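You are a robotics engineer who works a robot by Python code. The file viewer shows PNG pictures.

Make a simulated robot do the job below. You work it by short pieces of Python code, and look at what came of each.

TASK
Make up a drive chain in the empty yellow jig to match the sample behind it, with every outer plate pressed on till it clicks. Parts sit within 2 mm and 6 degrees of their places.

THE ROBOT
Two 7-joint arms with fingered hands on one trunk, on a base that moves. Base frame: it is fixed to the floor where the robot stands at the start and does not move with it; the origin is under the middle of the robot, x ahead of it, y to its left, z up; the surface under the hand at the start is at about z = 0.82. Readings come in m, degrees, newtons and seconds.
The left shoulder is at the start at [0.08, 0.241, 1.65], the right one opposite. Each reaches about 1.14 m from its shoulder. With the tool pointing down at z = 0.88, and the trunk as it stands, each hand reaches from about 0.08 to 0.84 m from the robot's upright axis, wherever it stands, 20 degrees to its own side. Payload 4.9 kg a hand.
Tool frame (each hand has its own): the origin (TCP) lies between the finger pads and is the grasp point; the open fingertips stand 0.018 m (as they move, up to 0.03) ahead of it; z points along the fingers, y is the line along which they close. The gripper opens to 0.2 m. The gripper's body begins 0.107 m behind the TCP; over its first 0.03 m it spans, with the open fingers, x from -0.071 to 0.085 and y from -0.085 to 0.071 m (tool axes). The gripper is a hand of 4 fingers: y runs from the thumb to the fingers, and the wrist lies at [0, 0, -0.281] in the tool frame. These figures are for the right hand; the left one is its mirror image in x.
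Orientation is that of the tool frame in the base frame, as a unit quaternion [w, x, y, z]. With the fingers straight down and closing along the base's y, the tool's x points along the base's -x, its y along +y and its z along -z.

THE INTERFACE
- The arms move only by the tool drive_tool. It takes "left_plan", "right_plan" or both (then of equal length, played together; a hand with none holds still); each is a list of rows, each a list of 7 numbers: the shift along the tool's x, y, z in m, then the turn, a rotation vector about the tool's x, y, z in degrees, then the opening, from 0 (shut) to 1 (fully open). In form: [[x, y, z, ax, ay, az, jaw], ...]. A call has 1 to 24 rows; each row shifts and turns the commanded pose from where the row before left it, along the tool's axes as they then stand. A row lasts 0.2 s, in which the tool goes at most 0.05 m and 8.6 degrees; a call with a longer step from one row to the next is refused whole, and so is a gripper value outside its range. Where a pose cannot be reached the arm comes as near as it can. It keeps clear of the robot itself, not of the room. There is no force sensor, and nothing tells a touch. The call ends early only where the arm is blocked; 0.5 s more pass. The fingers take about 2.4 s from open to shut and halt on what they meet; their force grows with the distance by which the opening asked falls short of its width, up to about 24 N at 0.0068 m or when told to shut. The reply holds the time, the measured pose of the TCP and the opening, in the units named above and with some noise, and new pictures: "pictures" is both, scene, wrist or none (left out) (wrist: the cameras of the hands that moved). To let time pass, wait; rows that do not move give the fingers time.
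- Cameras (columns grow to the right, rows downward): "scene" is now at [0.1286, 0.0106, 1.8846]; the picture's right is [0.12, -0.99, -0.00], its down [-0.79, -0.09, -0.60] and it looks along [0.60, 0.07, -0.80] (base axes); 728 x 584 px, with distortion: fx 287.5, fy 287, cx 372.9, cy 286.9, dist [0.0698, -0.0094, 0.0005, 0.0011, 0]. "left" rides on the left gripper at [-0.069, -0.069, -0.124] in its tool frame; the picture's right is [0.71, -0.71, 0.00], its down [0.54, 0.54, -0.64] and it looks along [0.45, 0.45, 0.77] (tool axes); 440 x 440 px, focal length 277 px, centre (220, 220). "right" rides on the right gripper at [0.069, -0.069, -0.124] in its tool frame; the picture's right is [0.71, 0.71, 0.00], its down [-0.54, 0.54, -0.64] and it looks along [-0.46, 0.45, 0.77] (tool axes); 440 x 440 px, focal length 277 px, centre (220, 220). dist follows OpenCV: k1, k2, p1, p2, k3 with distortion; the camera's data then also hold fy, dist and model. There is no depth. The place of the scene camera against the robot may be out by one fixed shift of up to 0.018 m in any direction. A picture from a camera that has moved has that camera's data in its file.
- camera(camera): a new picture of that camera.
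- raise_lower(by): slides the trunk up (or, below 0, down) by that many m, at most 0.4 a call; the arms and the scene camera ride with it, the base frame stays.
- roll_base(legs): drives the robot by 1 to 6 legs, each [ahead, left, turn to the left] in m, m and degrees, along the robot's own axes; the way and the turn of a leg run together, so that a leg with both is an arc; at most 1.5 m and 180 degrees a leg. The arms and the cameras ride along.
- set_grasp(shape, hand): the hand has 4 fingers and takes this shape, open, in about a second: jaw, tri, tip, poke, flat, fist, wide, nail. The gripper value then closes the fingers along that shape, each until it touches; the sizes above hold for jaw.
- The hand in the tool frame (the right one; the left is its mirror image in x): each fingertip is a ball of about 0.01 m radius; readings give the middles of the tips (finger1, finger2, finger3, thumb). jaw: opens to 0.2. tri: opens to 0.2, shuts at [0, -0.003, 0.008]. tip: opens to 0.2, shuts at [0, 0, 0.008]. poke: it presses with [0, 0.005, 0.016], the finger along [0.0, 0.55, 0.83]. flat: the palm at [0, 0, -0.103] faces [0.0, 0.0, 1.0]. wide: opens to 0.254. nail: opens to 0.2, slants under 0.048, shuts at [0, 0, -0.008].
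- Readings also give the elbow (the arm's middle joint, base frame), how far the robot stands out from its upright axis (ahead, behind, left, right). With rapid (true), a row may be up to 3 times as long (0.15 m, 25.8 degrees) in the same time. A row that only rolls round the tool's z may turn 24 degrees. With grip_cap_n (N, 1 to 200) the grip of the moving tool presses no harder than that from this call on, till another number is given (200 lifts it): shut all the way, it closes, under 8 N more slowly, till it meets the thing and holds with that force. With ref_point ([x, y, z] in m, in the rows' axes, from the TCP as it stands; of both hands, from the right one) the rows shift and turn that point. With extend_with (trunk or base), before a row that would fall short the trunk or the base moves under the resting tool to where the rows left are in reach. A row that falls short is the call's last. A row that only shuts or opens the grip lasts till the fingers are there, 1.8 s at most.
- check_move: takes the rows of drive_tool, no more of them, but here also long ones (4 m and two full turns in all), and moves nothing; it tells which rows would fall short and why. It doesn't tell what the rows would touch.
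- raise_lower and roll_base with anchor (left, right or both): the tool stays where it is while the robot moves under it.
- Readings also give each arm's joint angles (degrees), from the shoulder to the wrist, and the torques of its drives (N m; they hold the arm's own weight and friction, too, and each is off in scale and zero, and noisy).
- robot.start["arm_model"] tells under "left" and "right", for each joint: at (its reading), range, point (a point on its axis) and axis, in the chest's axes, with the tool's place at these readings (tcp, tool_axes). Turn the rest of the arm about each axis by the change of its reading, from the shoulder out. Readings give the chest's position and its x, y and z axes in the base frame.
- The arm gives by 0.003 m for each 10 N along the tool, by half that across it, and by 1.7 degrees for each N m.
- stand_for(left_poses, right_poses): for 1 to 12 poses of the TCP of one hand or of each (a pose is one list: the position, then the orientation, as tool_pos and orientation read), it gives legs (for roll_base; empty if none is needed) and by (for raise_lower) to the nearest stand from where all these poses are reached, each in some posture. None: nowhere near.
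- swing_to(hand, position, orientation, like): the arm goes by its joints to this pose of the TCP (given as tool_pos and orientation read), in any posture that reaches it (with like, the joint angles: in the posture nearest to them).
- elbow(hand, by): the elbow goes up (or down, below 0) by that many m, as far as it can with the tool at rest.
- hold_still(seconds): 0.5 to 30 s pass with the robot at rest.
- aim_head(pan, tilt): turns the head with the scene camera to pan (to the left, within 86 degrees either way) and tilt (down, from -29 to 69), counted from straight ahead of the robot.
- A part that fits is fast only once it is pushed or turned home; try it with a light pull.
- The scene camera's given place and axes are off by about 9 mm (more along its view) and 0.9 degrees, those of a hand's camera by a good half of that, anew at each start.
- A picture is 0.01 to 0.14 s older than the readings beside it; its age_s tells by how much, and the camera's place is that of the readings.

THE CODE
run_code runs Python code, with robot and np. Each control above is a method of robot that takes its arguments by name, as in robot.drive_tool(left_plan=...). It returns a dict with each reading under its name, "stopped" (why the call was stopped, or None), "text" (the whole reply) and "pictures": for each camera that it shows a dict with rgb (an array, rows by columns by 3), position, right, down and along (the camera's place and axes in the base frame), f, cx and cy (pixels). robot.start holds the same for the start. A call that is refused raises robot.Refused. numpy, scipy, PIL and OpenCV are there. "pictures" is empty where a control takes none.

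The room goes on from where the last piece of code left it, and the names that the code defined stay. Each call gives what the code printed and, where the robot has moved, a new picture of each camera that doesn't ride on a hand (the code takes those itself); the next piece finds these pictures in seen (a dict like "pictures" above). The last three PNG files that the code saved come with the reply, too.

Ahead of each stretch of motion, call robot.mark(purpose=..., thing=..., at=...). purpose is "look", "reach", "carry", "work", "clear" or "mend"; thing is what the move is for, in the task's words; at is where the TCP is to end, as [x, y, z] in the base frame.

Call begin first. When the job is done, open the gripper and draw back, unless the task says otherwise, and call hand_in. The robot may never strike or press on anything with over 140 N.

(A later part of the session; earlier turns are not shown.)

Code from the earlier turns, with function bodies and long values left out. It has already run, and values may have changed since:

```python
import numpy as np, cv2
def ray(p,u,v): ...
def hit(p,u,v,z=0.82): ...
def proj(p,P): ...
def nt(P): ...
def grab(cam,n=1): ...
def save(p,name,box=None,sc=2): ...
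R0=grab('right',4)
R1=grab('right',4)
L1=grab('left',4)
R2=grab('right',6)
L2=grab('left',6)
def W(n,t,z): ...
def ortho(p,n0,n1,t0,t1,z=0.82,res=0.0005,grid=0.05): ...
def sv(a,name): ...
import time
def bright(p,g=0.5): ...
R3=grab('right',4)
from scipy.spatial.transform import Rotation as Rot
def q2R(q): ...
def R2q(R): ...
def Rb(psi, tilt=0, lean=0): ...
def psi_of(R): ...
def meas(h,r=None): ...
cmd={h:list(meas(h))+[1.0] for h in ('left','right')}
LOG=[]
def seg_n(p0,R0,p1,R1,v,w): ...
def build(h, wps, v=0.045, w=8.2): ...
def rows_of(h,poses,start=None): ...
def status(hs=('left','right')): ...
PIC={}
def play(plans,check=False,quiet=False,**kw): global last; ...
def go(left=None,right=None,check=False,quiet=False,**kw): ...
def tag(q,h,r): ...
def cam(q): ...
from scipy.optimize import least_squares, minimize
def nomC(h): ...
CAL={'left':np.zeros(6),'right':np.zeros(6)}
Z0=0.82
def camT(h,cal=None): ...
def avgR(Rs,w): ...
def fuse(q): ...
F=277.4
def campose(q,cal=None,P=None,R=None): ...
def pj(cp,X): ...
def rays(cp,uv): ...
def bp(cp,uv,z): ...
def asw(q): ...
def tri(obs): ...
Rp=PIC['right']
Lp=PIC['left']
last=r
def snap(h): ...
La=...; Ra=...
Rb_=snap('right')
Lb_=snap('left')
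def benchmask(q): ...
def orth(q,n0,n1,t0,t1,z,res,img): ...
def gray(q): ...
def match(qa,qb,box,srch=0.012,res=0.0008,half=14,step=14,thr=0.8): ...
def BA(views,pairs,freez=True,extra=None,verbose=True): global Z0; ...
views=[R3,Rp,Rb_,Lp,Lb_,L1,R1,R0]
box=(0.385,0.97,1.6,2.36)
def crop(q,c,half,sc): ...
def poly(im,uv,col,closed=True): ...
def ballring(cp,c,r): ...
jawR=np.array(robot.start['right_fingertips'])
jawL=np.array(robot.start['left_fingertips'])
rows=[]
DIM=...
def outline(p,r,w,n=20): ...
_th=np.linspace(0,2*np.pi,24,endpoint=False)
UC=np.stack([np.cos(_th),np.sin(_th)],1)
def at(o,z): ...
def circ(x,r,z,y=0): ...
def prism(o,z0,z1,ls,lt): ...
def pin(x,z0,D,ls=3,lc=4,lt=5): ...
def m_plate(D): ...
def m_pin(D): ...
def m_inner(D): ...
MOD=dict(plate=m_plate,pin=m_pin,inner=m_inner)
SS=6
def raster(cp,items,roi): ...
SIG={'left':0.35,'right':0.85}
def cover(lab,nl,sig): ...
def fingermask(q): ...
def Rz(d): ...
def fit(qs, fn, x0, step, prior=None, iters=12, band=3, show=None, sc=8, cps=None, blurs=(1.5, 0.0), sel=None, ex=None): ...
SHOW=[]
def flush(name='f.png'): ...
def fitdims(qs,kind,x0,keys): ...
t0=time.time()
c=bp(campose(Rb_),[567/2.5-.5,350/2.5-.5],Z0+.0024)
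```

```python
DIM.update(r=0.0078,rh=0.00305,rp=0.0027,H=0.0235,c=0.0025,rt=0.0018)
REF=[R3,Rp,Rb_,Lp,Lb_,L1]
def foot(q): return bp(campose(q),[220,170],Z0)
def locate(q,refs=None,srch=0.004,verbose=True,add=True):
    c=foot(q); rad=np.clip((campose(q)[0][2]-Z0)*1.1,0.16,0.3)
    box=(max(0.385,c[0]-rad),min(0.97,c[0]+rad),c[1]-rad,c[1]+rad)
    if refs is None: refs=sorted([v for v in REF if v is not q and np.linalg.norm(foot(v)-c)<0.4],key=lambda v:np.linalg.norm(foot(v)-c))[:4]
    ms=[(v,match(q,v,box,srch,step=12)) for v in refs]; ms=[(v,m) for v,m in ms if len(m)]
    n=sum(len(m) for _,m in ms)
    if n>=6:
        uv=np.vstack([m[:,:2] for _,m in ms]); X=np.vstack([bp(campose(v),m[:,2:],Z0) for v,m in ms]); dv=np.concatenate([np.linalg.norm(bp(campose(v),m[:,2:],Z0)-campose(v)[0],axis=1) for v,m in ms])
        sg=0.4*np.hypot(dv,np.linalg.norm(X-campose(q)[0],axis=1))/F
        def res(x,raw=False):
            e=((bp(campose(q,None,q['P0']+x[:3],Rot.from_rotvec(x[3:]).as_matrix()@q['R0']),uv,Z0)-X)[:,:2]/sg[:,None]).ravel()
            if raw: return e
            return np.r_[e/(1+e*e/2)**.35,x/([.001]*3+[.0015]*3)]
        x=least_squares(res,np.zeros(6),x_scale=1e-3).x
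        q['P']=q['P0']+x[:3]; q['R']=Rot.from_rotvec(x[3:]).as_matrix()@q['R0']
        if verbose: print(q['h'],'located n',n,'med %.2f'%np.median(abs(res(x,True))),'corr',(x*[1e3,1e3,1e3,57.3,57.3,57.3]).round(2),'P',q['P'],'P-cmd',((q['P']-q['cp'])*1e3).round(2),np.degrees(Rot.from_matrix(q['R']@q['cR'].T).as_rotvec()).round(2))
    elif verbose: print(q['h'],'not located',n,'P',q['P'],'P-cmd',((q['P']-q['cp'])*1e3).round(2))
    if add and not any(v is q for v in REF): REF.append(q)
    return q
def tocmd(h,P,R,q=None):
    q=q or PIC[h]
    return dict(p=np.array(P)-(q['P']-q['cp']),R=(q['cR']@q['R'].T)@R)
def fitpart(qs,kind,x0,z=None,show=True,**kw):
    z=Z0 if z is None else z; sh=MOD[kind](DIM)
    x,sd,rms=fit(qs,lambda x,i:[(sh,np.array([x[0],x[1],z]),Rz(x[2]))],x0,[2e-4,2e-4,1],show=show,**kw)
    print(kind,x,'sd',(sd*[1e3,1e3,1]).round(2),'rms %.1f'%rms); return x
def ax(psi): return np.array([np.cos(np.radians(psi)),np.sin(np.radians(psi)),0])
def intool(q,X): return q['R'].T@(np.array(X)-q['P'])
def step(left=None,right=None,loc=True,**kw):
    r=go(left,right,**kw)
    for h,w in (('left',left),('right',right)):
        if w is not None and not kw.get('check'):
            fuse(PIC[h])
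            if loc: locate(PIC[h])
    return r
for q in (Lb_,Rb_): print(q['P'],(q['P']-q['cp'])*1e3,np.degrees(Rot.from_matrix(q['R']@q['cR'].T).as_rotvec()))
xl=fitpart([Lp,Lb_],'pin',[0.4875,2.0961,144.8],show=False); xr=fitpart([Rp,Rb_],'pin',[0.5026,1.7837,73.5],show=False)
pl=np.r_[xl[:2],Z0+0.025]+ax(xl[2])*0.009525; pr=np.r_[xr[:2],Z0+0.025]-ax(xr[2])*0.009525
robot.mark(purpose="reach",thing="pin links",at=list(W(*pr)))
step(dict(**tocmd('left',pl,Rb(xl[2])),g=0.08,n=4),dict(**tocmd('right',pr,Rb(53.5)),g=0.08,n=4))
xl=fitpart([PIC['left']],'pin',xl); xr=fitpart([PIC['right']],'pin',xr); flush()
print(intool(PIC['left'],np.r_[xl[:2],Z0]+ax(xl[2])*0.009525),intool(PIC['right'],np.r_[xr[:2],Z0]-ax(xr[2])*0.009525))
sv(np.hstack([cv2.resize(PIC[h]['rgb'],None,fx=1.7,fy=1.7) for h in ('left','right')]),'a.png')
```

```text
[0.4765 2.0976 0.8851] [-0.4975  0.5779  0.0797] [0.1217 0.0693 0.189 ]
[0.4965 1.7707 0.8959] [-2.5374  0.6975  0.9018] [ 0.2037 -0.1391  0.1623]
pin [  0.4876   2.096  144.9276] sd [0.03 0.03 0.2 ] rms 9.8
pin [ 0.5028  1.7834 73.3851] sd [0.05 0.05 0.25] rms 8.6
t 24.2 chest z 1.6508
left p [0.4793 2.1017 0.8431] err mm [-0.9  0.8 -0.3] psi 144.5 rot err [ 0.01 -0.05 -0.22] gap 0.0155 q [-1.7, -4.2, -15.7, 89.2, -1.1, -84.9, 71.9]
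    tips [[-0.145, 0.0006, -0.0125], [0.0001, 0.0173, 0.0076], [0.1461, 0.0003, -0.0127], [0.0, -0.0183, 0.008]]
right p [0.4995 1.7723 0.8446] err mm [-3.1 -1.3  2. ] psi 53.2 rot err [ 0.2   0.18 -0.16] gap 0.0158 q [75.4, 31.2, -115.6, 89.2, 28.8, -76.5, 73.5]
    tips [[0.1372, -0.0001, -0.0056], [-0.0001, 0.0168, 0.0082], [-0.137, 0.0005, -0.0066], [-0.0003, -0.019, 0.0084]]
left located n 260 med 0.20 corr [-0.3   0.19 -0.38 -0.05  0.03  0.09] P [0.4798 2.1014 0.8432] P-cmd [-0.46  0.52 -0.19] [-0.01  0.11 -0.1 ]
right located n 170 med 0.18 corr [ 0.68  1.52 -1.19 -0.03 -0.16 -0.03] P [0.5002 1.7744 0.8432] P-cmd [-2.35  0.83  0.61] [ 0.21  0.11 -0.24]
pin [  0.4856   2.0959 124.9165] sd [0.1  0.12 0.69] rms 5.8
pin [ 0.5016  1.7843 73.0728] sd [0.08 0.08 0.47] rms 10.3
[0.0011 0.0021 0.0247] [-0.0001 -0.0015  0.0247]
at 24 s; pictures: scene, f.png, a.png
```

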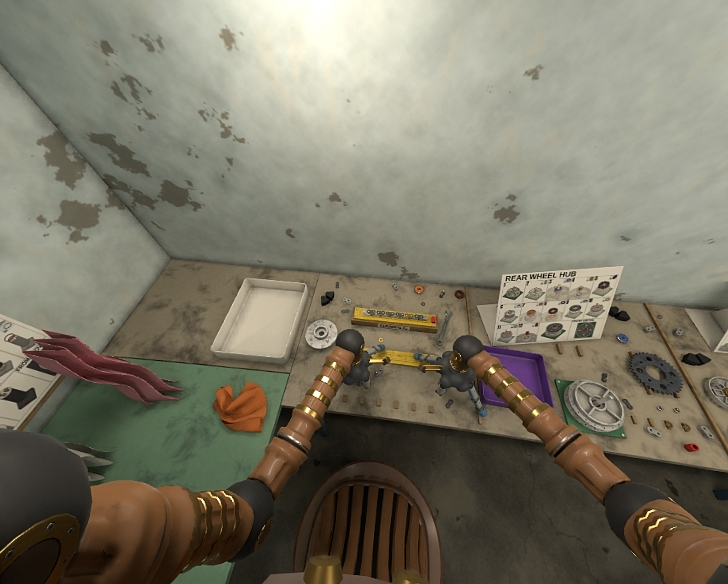

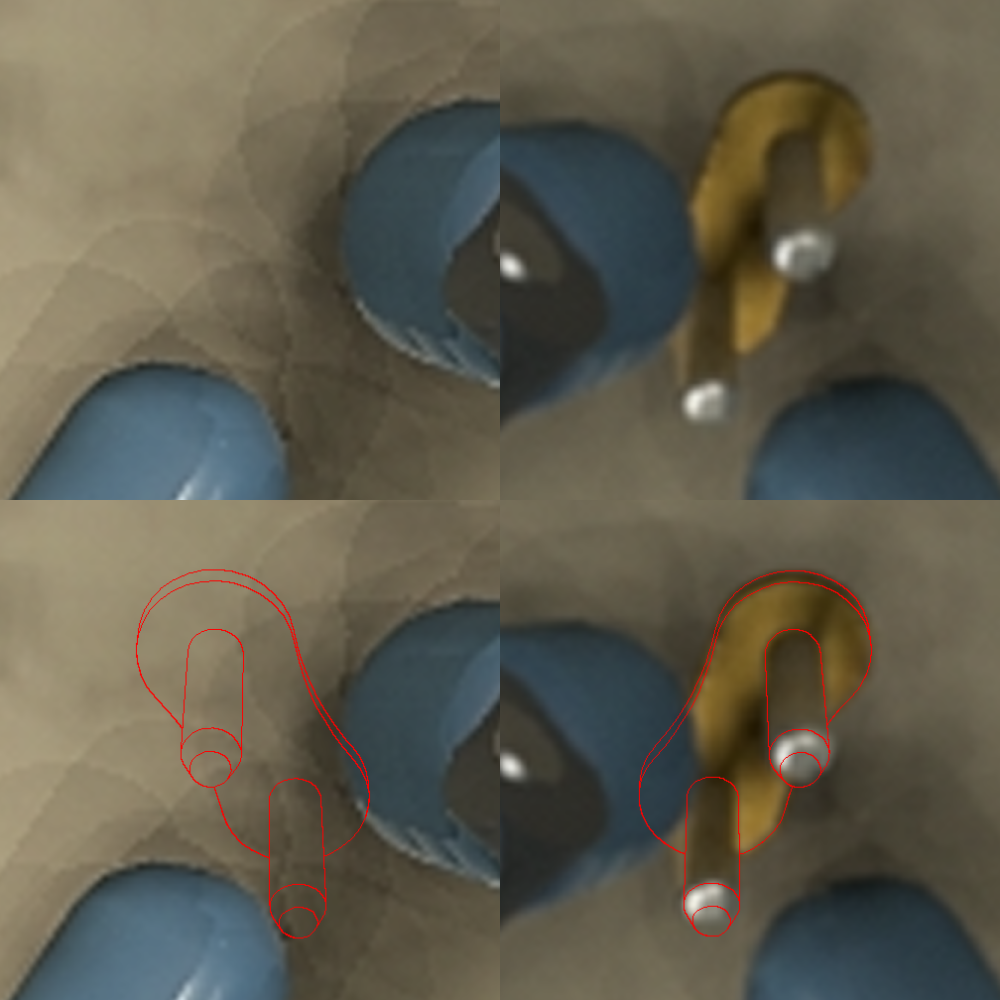

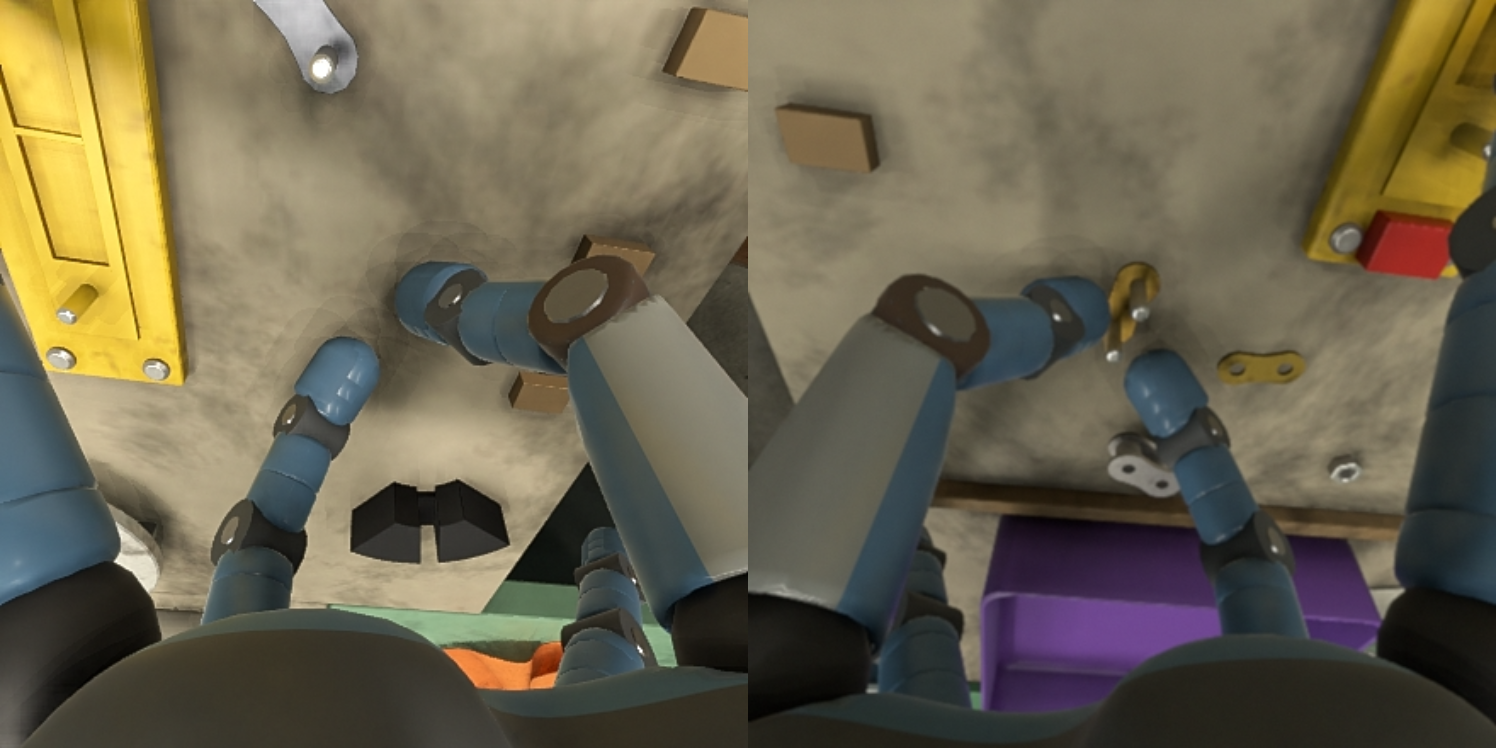

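```python
Lc,Rc=PIC['left'],PIC['right']
Ld=locate(snap('left'),add=False); Rd=locate(snap('right'),add=False)
print(np.abs(Ld['rgb'].astype(int)-Lc['rgb']).mean(),np.abs(Rd['rgb'].astype(int)-Rc['rgb']).mean())
print(bp(campose(Ld),[322/1.7,66/1.7],Z0+0.0235))
rows=[]
for h,lst in (('right',[Ra,Rb_,Rc,Rd]),('left',[La,Lb_,Lc,Ld])):
    row=[]
    for q in lst:
        cp=camT(h); im,f=crop(q,pj(cp,[0,0,0.008]),64,3)
        for k in (1,3): poly(im,f(ballring(cp,q['tips'][k],0.01)),(255,0,0))
        row.append(im)
    rows.append(np.hstack(row))
sv(np.vstack(rows),'a.png')
save(Ld,'b.png',sc=2.2)
save(grab('scene'),'c.png',(300,290,520,440),5)
```

```text
left located n 401 med 0.13 corr [-0.29  0.19 -0.38 -0.03  0.04  0.08] P [0.4798 2.1014 0.8432] P-cmd [-0.45  0.52 -0.2 ] [ 0.01  0.12 -0.1 ]
right located n 272 med 0.13 corr [ 0.69  1.52 -1.2  -0.04 -0.14 -0.03] P [0.5002 1.7744 0.8432] P-cmd [-2.34  0.83  0.6 ] [ 0.2   0.12 -0.24]
4.427706611570248 1.9692906336088154
[0.5083 2.0261 0.842 ]
at 24 s; pictures: a.png, b.png, c.png
```

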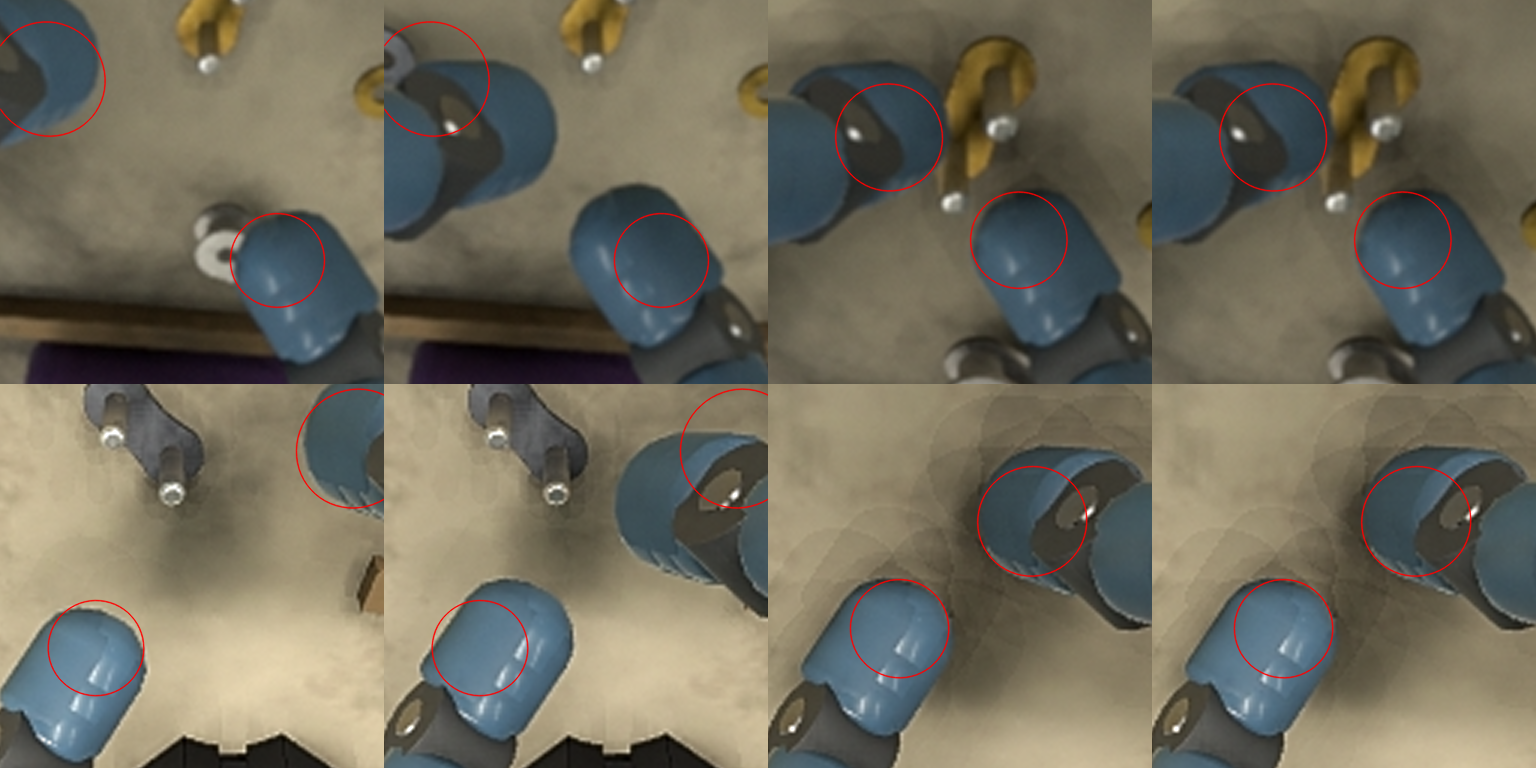

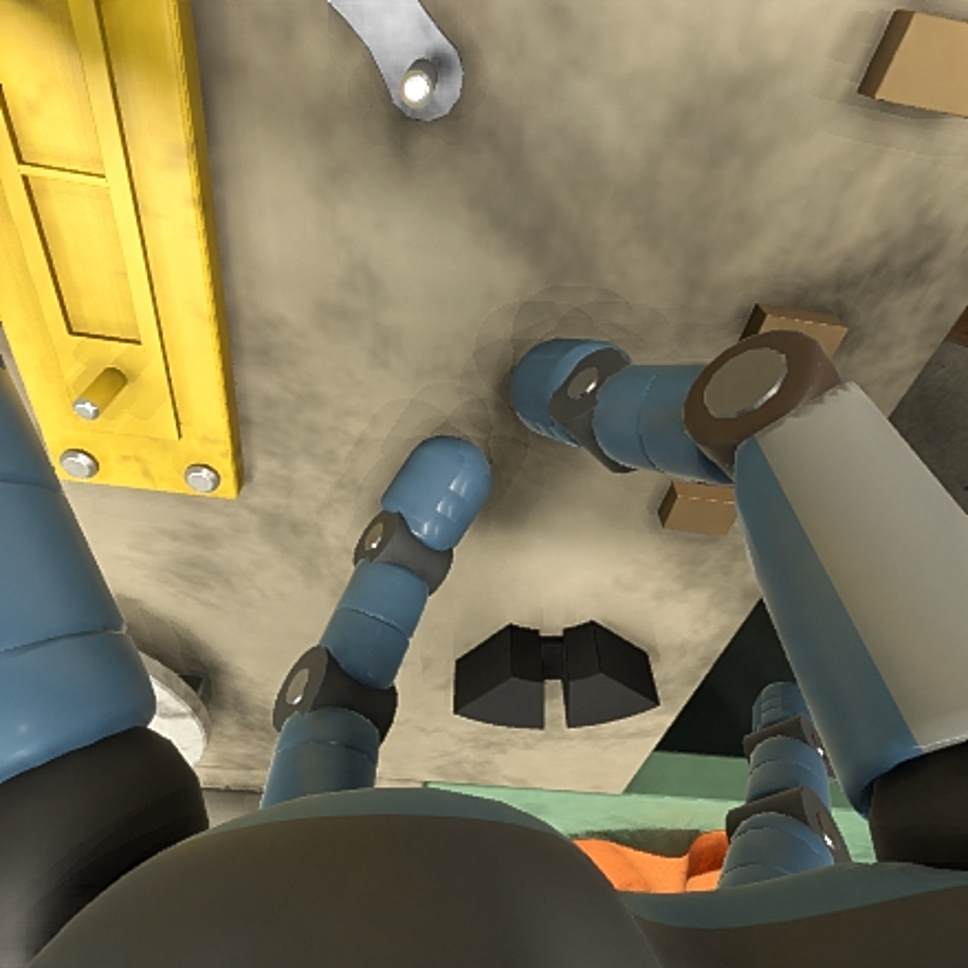

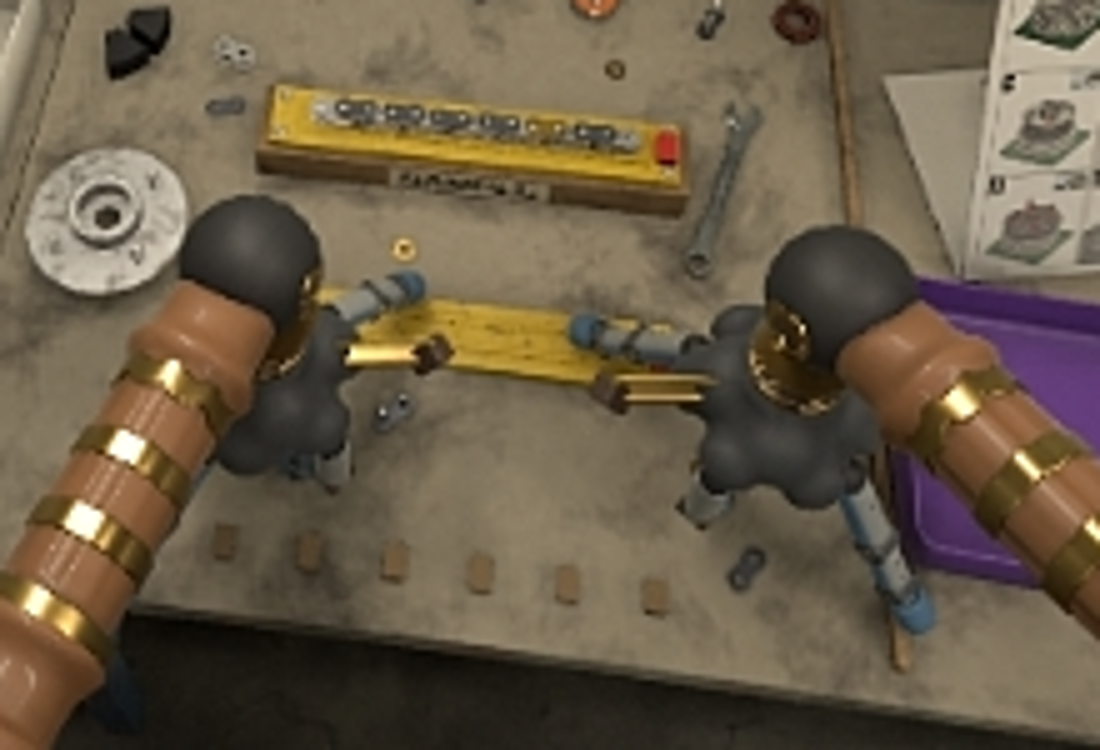

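```python
def overlay(q,items,c=None,half=40,sc=7,cp=None):
    cp=cp or campose(q)
    if c is None: c=pj(cp,items[0][1]+[0,0,0.008])
    im,f=crop(q,c,half,sc); x0_,y0_=int(round(c[0]))-half,int(round(c[1]))-half
    lab=cv2.resize(raster(cp,items,(x0_,y0_,x0_+2*half,y0_+2*half)),im.shape[:2],interpolation=cv2.INTER_NEAREST)
    e=np.zeros(lab.shape,bool); e[1:]|=lab[1:]!=lab[:-1]; e[:,1:]|=lab[:,1:]!=lab[:,:-1]; im[e]=(255,0,0); return im
def item(kind,x,z=None): return (MOD[kind](DIM),np.array([x[0],x[1],Z0 if z is None else z]),Rz(x[2]))
old=[0.5028,1.7834,73.385]
sv(np.hstack([overlay(Rd,[item('pin',old)]),overlay(Rd,[item('pin',xr)])]),'a.png')
sv(np.hstack([cv2.resize(q['rgb'],None,fx=1.6,fy=1.6) for q in (Rb_,Rd)]),'b.png')
print(last['text'])
```

```text
time: 24.2
left_tool_pos: [1.7044, 1.3198, 0.8431]
left_orientation: [0.001, 0.608, 0.794, -0.001]
left_finger_gap: 0.0155
left_shape: tip
left_fingertips: [[-0.145, 0.0006, -0.0125], [0.0001, 0.0173, 0.0076], [0.1461, 0.0003, -0.0127], [0.0, -0.0183, 0.008]]
left_joint angles: [-1.7, -4.2, -15.7, 89.2, -1.1, -84.9, 71.9]
left_joint torques: [0.5, 12.64, -0.06, 14.1, -0.22, -0.17, 0.02]
left_elbow: [1.4824, 1.6644, 1.2031]
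right_tool_pos: [1.5109, 1.0525, 0.8446]
right_orientation: [-0.002, 0.993, 0.12, -0.002]
right_finger_gap: 0.0158
right_shape: tip
right_fingertips: [[0.1372, -0.0001, -0.0056], [-0.0001, 0.0168, 0.0082], [-0.137, 0.0005, -0.0066], [-0.0003, -0.019, 0.0084]]
right_joint angles: [75.4, 31.2, -115.6, 89.2, 28.8, -76.5, 73.5]
right_joint torques: [-0.56, 13.12, 8.25, 8.18, 0.42, 0.28, -0.09]
right_elbow: [1.1195, 1.0905, 1.2562]
left joints allow a turn about the tool's z of: [240.0, -100.0]
right joints allow a turn about the tool's z of: [120.0, -290.0]
trunk travel left (down, up): [-0.668, 0.172]
robot x, y, heading: [1.2726, 1.54, -39.3]
stands out: [0.613, 0.3, 0.32, 0.535]
chest position: [1.2704, 1.5369, 1.6508]
chest axes: [[0.7741, -0.6331, -0.0027], [0.6331, 0.7741, 0.0008], [0.0016, -0.0024, 1.0]]
head pan, tilt: [6.7, 52.9]
at 24 s; pictures: a.png, b.png
```

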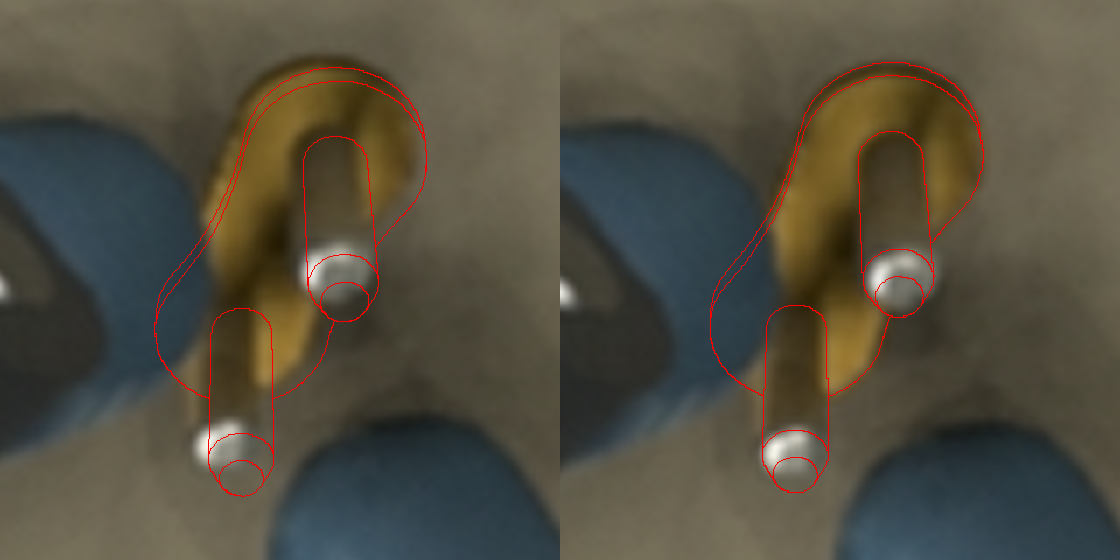

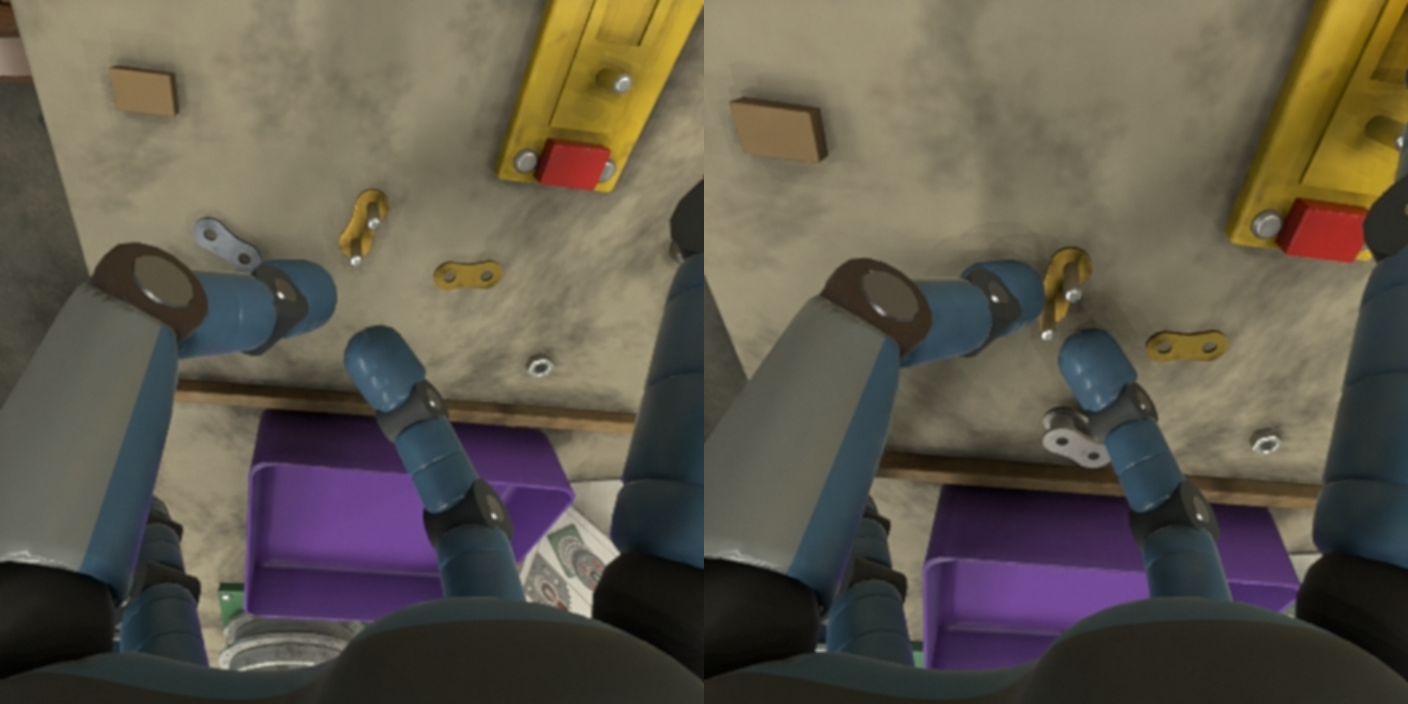

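```python
for q in (Rp,Rb_,Rc,Rd): fitpart([q],'plate',[0.5601,1.7629,9.9],show=False)
for q in (Rp,Ra,Rb_,Rc,Rd): fitpart([q],'pin',old,show=False)
print([ (q['id'],q['time']) for q in LOG if 'time' in q])
```

```text
plate [0.5602 1.7628 9.6996] sd [0.12 0.09 0.57] rms 5.4
plate [0.5601 1.7629 9.4515] sd [0.08 0.06 0.38] rms 5.9
plate [0.5601 1.7629 9.2949] sd [0.07 0.05 0.32] rms 6.2
plate [0.56  1.763 9.363] sd [0.06 0.05 0.32] rms 6.3
pin [ 0.5028  1.7833 73.0076] sd [0.06 0.06 0.34] rms 6.4
pin [ 0.5027  1.7838 73.7389] sd [0.07 0.08 0.38] rms 8.5
pin [ 0.5027  1.7836 73.6696] sd [0.07 0.07 0.37] rms 8.5
pin [ 0.5016  1.7844 72.9084] sd [0.08 0.08 0.46] rms 10.4
pin [ 0.5016  1.7844 73.0736] sd [0.08 0.08 0.47] rms 10.4
[(0, 17.8), (1, 17.8), (2, 22.3), (3, 22.3), (6, 24.2), (7, 24.2)]
at 24 s; pictures: none, as the robot has not moved
```

```python
robot.mark(purpose="reach",thing="gold pin link",at=list(W(*PIC['right']['P'])))
step(right=dict(g=0.0),grip_cap_n=7)
robot.mark(purpose="mend",thing="dark pin link",at=list(W(0.508,2.026,0.875)))
step(left=[dict(p=cmd['left'][0]+[0.005,-0.012,0.032],g=0.15,n=2),dict(p=[0.5087,2.026,0.878],R=Rb(150),g=0.15,n=3)])
c=bp(campose(Ld),[322/1.7,66/1.7],Z0+0.0235)
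xl=fitpart([PIC['left']],'pin',[c[0]+0.008,c[1]-0.005,150]); xr=fitpart([PIC['right']],'pin',xr); flush()
sv(np.hstack([cv2.resize(PIC[h]['rgb'],None,fx=1.7,fy=1.7) for h in ('left','right')]),'a.png')
```

```text
t 25.5 chest z 1.6507
right p [0.4993 1.7724 0.8442] err mm [-3.3 -1.2  1.6] psi 53.2 rot err [ 0.28  0.11 -0.16] gap 0.0016 q [75.5, 31.2, -115.7, 89.2, 28.8, -76.4, 73.6]
    tips [[0.1329, 0.0003, -0.002], [-0.0001, 0.0111, 0.0083], [-0.1332, 0.0011, -0.0015], [-0.0003, -0.0098, 0.0075]]
right located n 280 med 0.20 corr [ 0.5   1.31 -1.11  0.01 -0.16 -0.02] P [0.4999 1.7743 0.8429] P-cmd [-2.67  0.75  0.31] [ 0.29  0.05 -0.23]
t 27.0 chest z 1.6507
left p [0.5068 2.0271 0.877 ] err mm [-1.9  1.1 -1. ] psi 149.9 rot err [-0.02  0.23 -0.08] gap 0.0303 q [-6.5, 2.6, -20.7, 86.8, 1.0, -89.3, 87.0]
    tips [[-0.146, -0.0008, -0.0143], [-0.0004, 0.0249, 0.0075], [0.1461, 0.0003, -0.0127], [-0.0004, -0.0251, 0.0082]]
left located n 193 med 0.23 corr [ 0.98 -0.13  0.37  0.01  0.09 -0.  ] P [0.508  2.0268 0.8768] P-cmd [-0.72  0.79 -1.23] [ 0.    0.34 -0.03]
pin [  0.5154   2.0198 133.2737] sd [0.04 0.05 0.24] rms 8.7
pin [ 0.5032  1.7833 67.4698] sd [0.06 0.09 0.37] rms 8.5
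at 27 s; pictures: scene, f.png, a.png
```

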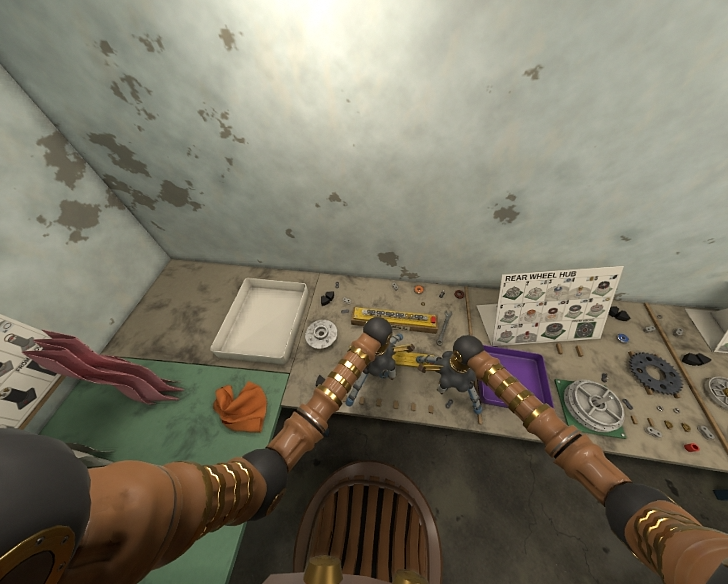

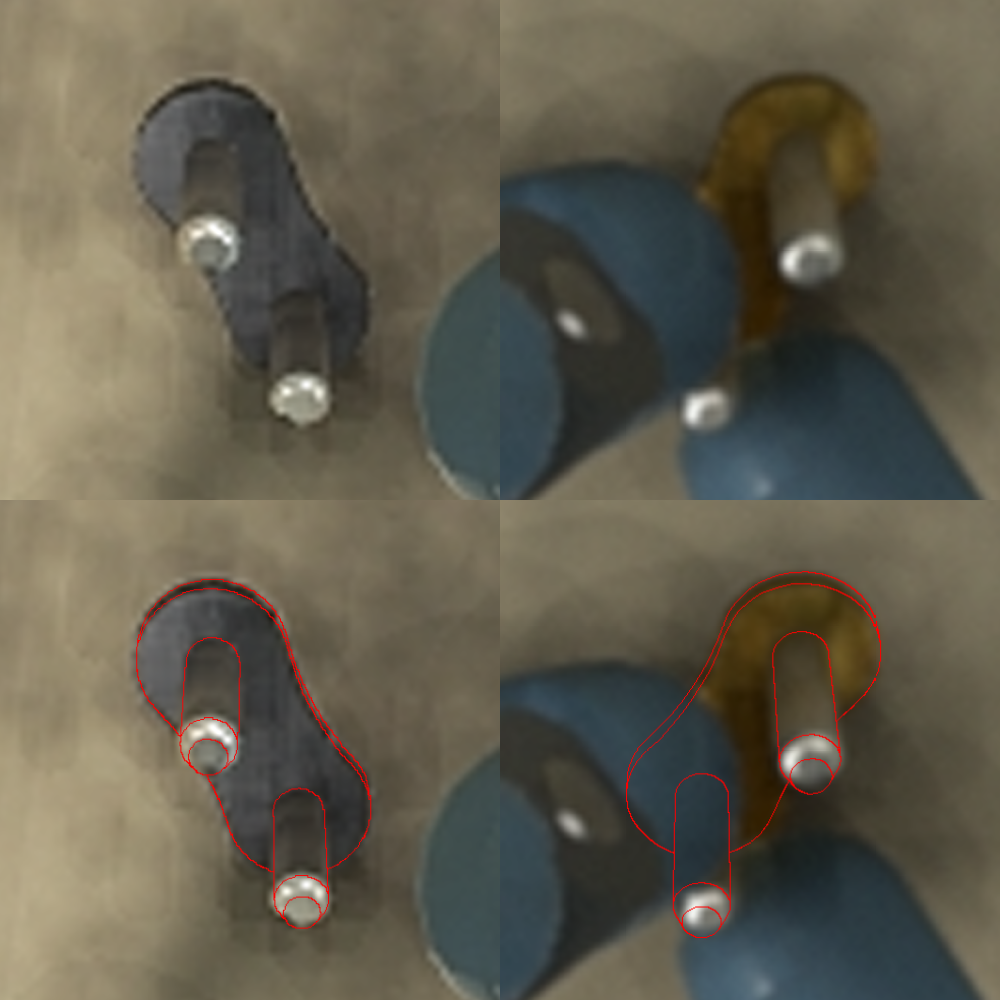

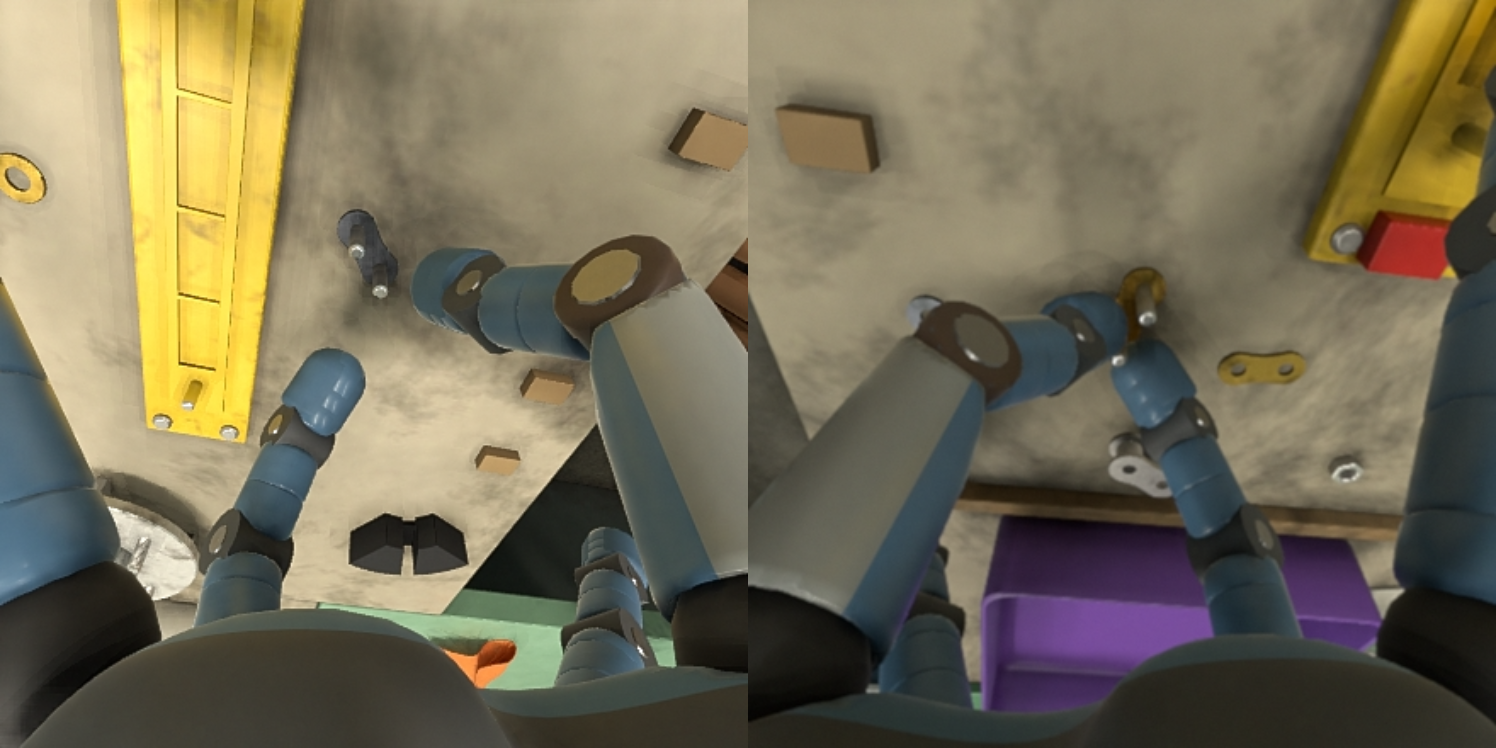

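```python
Le=PIC['left']; Re=PIC['right']
print('peg R',tri([(Rp,(851/2.5-.5,299/2.5-.5)),(Rb_,(971/2.5-.5,129/2.5-.5)),(R3,(395.5/2-.5,157.5/2-.5))]))
print('peg L',tri([(Lp,(293/2.5-.5,316/2.5-.5)),(Lb_,(166/2.5-.5,374/2.5-.5)),(Le,(187/1.7-.5,403/1.7-.5)),(Ld,(86/2.2-.5,407/2.2-.5))]))
ims=[ortho(asw(q),0.55,0.62,1.83,2.14,z=Z0+0.008,res=0.0002,grid=0.01) for q in (Le,Lb_,Rp,R3)]
sv(np.vstack(ims),'a.png')
```

```text
peg R [0.5808 1.8555 0.8443]
peg L [0.5797 2.1043 0.8432]
at 27 s; pictures: a.png
```

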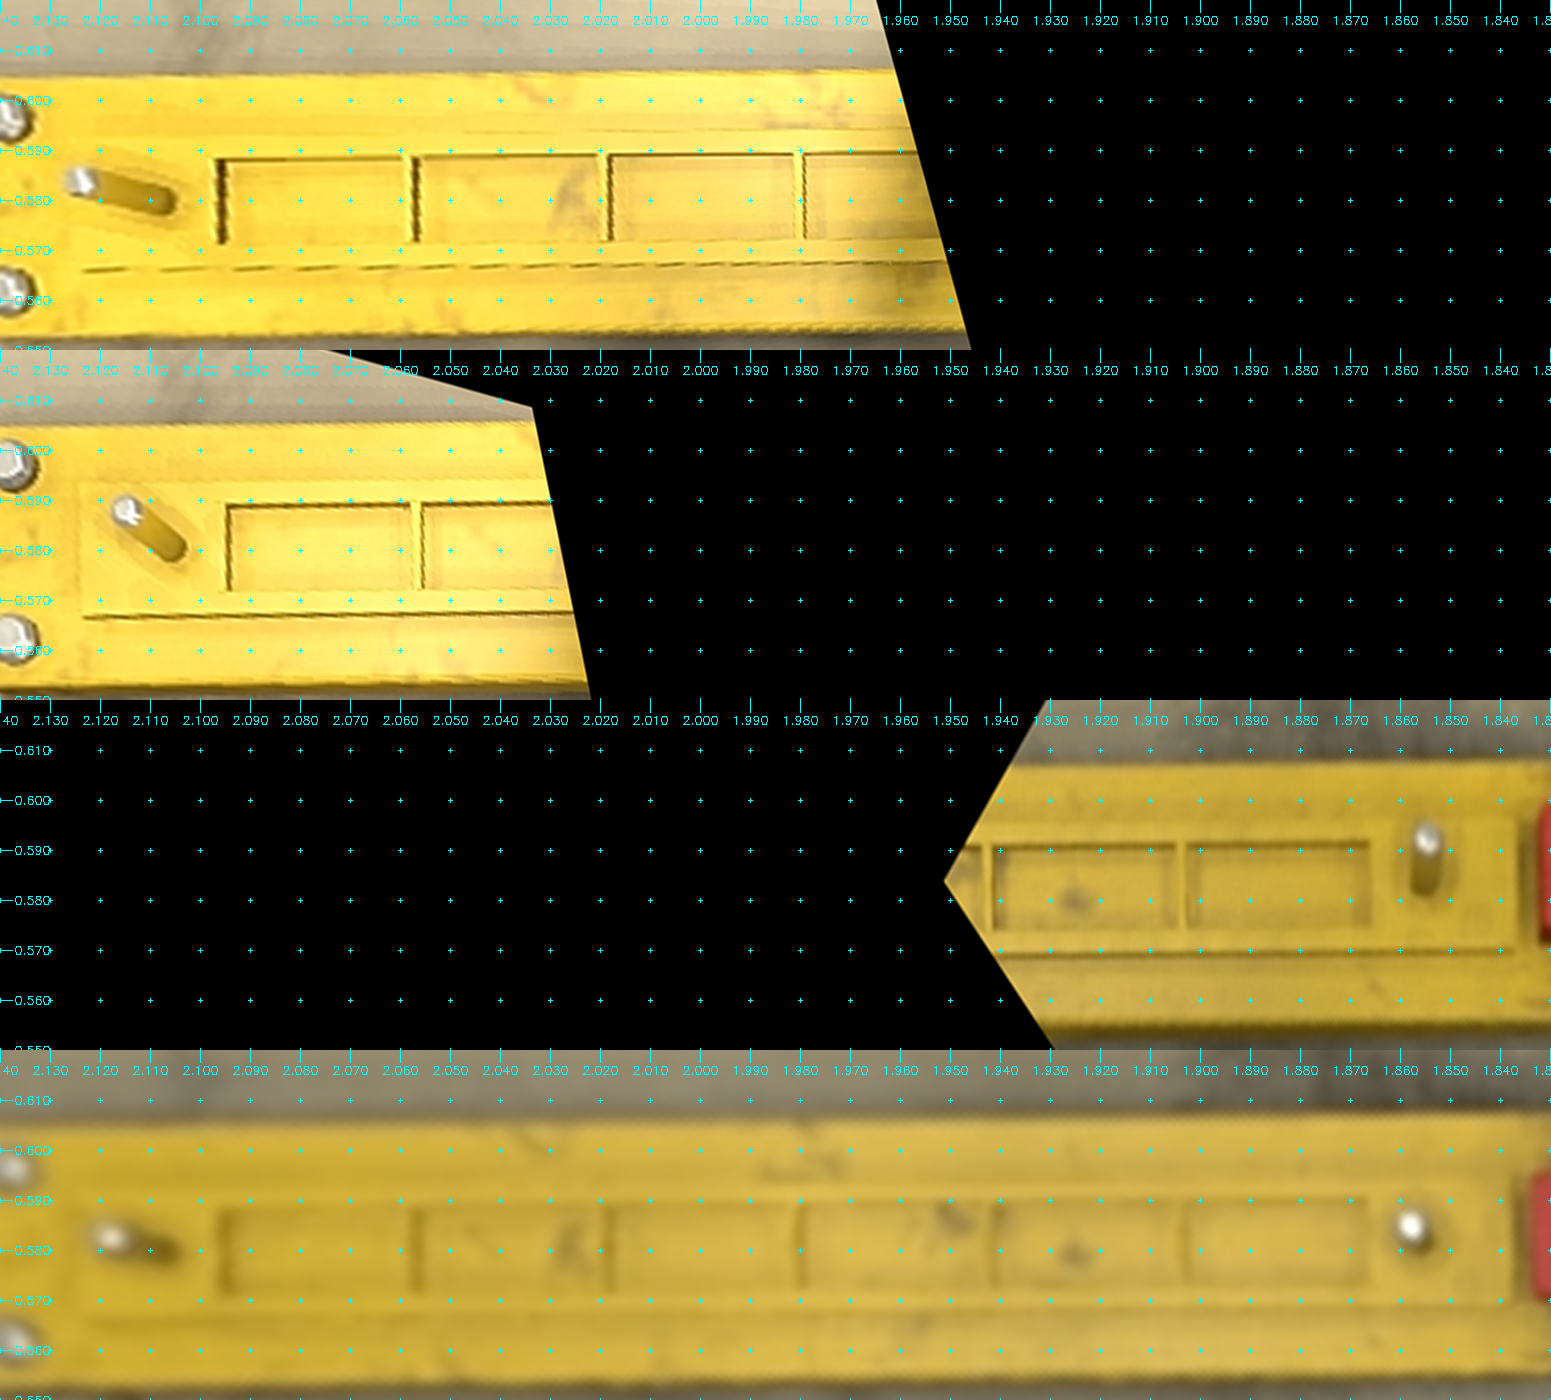

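```python
def rect(x0,x1,y0,y1): return np.array([[x0,y0],[x1,y0],[x1,y1],[x0,y1]],float)
JD=dict(hb=0.005,hd=0.002,pl=0.0362,pw=0.0172,bw=0.0265,W=0.053,Hp=0.0253,p=0.01905)
def m_jig(D,pegs=True):
    # x along the jig (toward +t), origin mid-chain on the bench
    p=D['p']; top=D['hb']+D['hd']
    s=prism(rect(-0.168,0.166,-D['W']/2,D['W']/2),0,D['hb'],1,2)+prism(rect(-7.5*p,7.5*p,-D['bw']/2,D['bw']/2),D['hb'],top,3,4)
    for i in range(6):
        c=(i-2.5)*2*p; o=rect(c-D['pl']/2,c+D['pl']/2,-D['pw']/2,D['pw']/2); s+=[('hole',at(o,top),at(o,D['hb']),(5,6))]
    if pegs:
        Dp=dict(DIM); Dp['H']=D['Hp']
        for x in (-6.5*p,6.5*p): s+=pin(x,top,Dp,7,8,9)
    return s
keys=['hb','hd','pl','pw','bw','W','Hp','p']
def jfn(x,i):
    D=dict(JD); D.update(zip(keys,x[3:])); return [(m_jig(D),np.array([x[0],x[1],Z0]),Rz(x[2]))]
def jigmask(q,J,lim=0.136):
    uv=np.stack(np.meshgrid(np.arange(440),np.arange(440)),-1); X=(bp(campose(q),uv,Z0+0.006)-[J[0],J[1],0])@Rz(J[2])
    return (abs(X[...,0])>lim+0.004)|(abs(X[...,1])>0.035)
J0=[0.5812,1.980,90.5]
vs=[Le,Lb_,Rp,Rb_,R3]
t0=time.time(); SS=4
x,sd,rms=fit(vs,jfn,J0+[JD[k] for k in keys],[2e-4,2e-4,0.1]+[2e-4]*7+[3e-5],prior=lambda x:(x[3:]-[JD[k] for k in keys])/0.001,iters=5,blurs=(0.8,0),ex=[jigmask(q,J0) for q in vs])
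SS=6
print(x[:3],{k:round(float(v)*1e3,2) for k,v in zip(keys,x[3:])},sd*1e3,rms,time.time()-t0)
JD.update(zip(keys,x[3:])); JIG=x[:3].copy()
def jitem(pegs=True): return (m_jig(JD,pegs),np.array([JIG[0],JIG[1],Z0]),Rz(JIG[2]))
sv(np.hstack([overlay(Le,[jitem()],c=(125,135),half=130,sc=3),overlay(Rp,[jitem()],c=(350,90),half=78,sc=5)]),'a.png')
```

```text
code21:75: RuntimeWarning: Mean of empty slice.
  yy,xx=np.nonzero(m); xx=(xx-xx.mean())/20; yy=(yy-yy.mean())/20
numpy/_core/_methods.py:144: RuntimeWarning: invalid value encountered in scalar divide
  ret = ret.dtype.type(ret / rcount)
code21:85: RuntimeWarning: invalid value encountered in scalar divide
  rms=np.sqrt((e**2*w[:,None]).sum()/w.sum()/3); nz=rms*4
code21:33: RuntimeWarning: invalid value encountered in cast
  def f(X): return np.round(((pj(cp,X@R.T+pos)-[x0,y0]+0.5)*SS-0.5)*16).astype(np.int32)
[ 0.5798  1.9795 90.5501] {'hb': 9.58, 'hd': 2.01, 'pl': 36.17, 'pw': 17.52, 'bw': 25.4, 'W': 51.09, 'Hp': 26.58, 'p': 19.09} [0.0097 0.0139 3.967  0.0208 0.0226 0.0291 0.0173 0.0187 0.0169 0.0836 0.0028] 6.611069913452269 40.33627390861511
at 27 s; pictures: a.png
```

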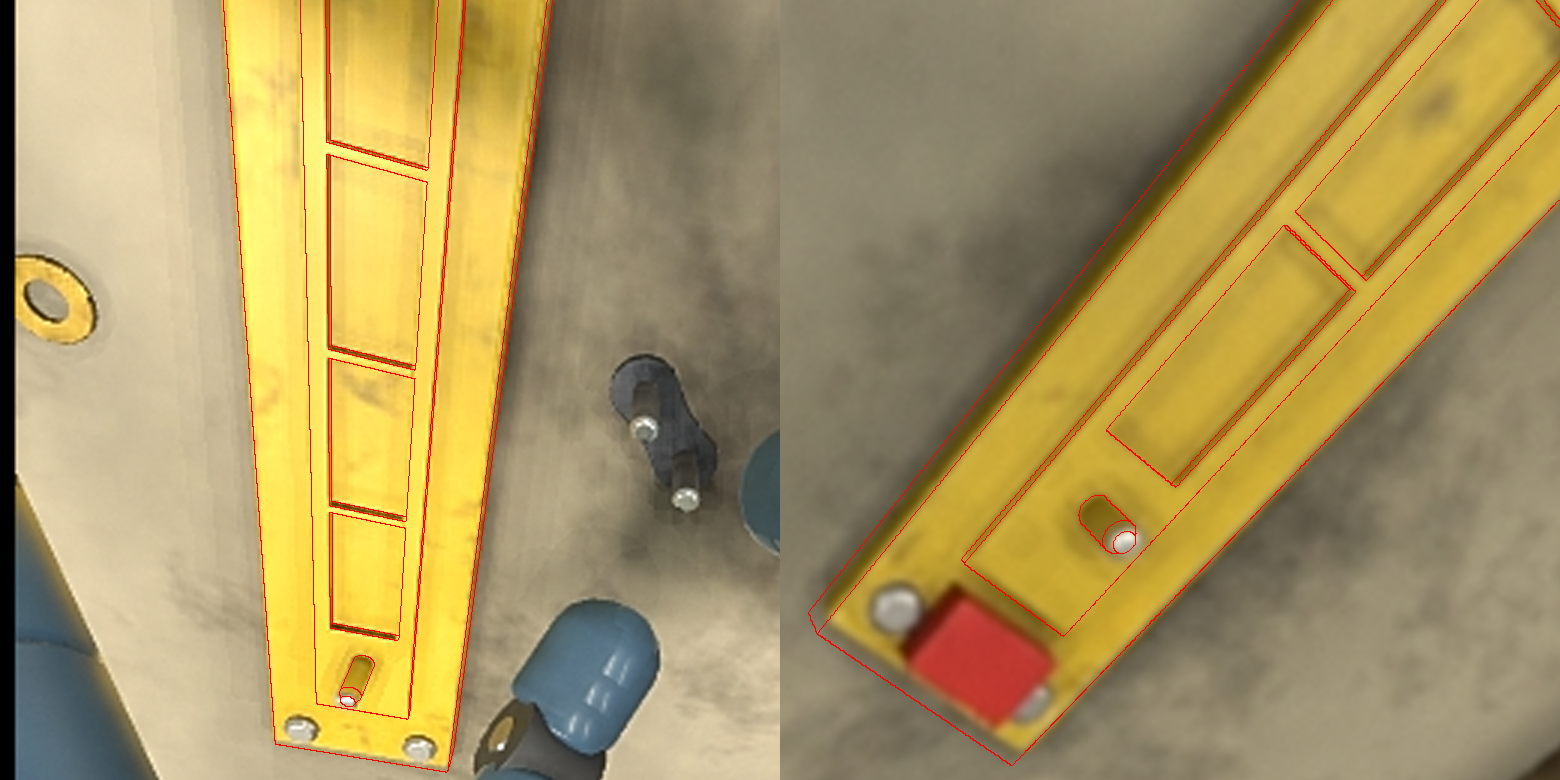

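```python
pl=np.r_[xl[:2],Z0+0.025]+ax(xl[2])*0.009525
robot.mark(purpose="reach",thing="dark pin link",at=list(W(*pl)))
step(left=dict(**tocmd('left',pl,Rb(150)),n=4))
xl=fitpart([PIC['left']],'pin',xl); flush()
print(intool(PIC['left'],np.r_[xl[:2],Z0]+ax(xl[2])*0.009525))
print(last['right_fingertips'],last['right_finger_gap'])
```

```text
t 28.3 chest z 1.6508
left p [0.5082 2.0273 0.8448] err mm [-1.4  1.4  0.1] psi 149.9 rot err [ 0.    0.34 -0.18] gap 0.0303 q [-6.9, 3.4, -20.8, 81.4, 1.1, -84.4, 87.3]
    tips [[-0.146, -0.0008, -0.0143], [-0.0004, 0.0249, 0.0075], [0.1461, 0.0003, -0.0127], [-0.0004, -0.0251, 0.0082]]
left located n 130 med 0.24 corr [ 0.72 -0.31 -0.67  0.06 -0.01  0.07] P [0.5092 2.0265 0.8439] P-cmd [-0.39  0.54 -0.81] [ 0.09  0.31 -0.12]
pin [  0.5155   2.0197 134.2648] sd [0.03 0.04 0.19] rms 8.0
[ 0.0004 -0.0002  0.0254]
[[0.119, -0.0002, 0.004], [-0.0001, 0.0111, 0.0083], [-0.118, 0.0003, 0.0059], [-0.0003, -0.0098, 0.0075]] 0.0016
at 28 s; pictures: scene, f.png
```

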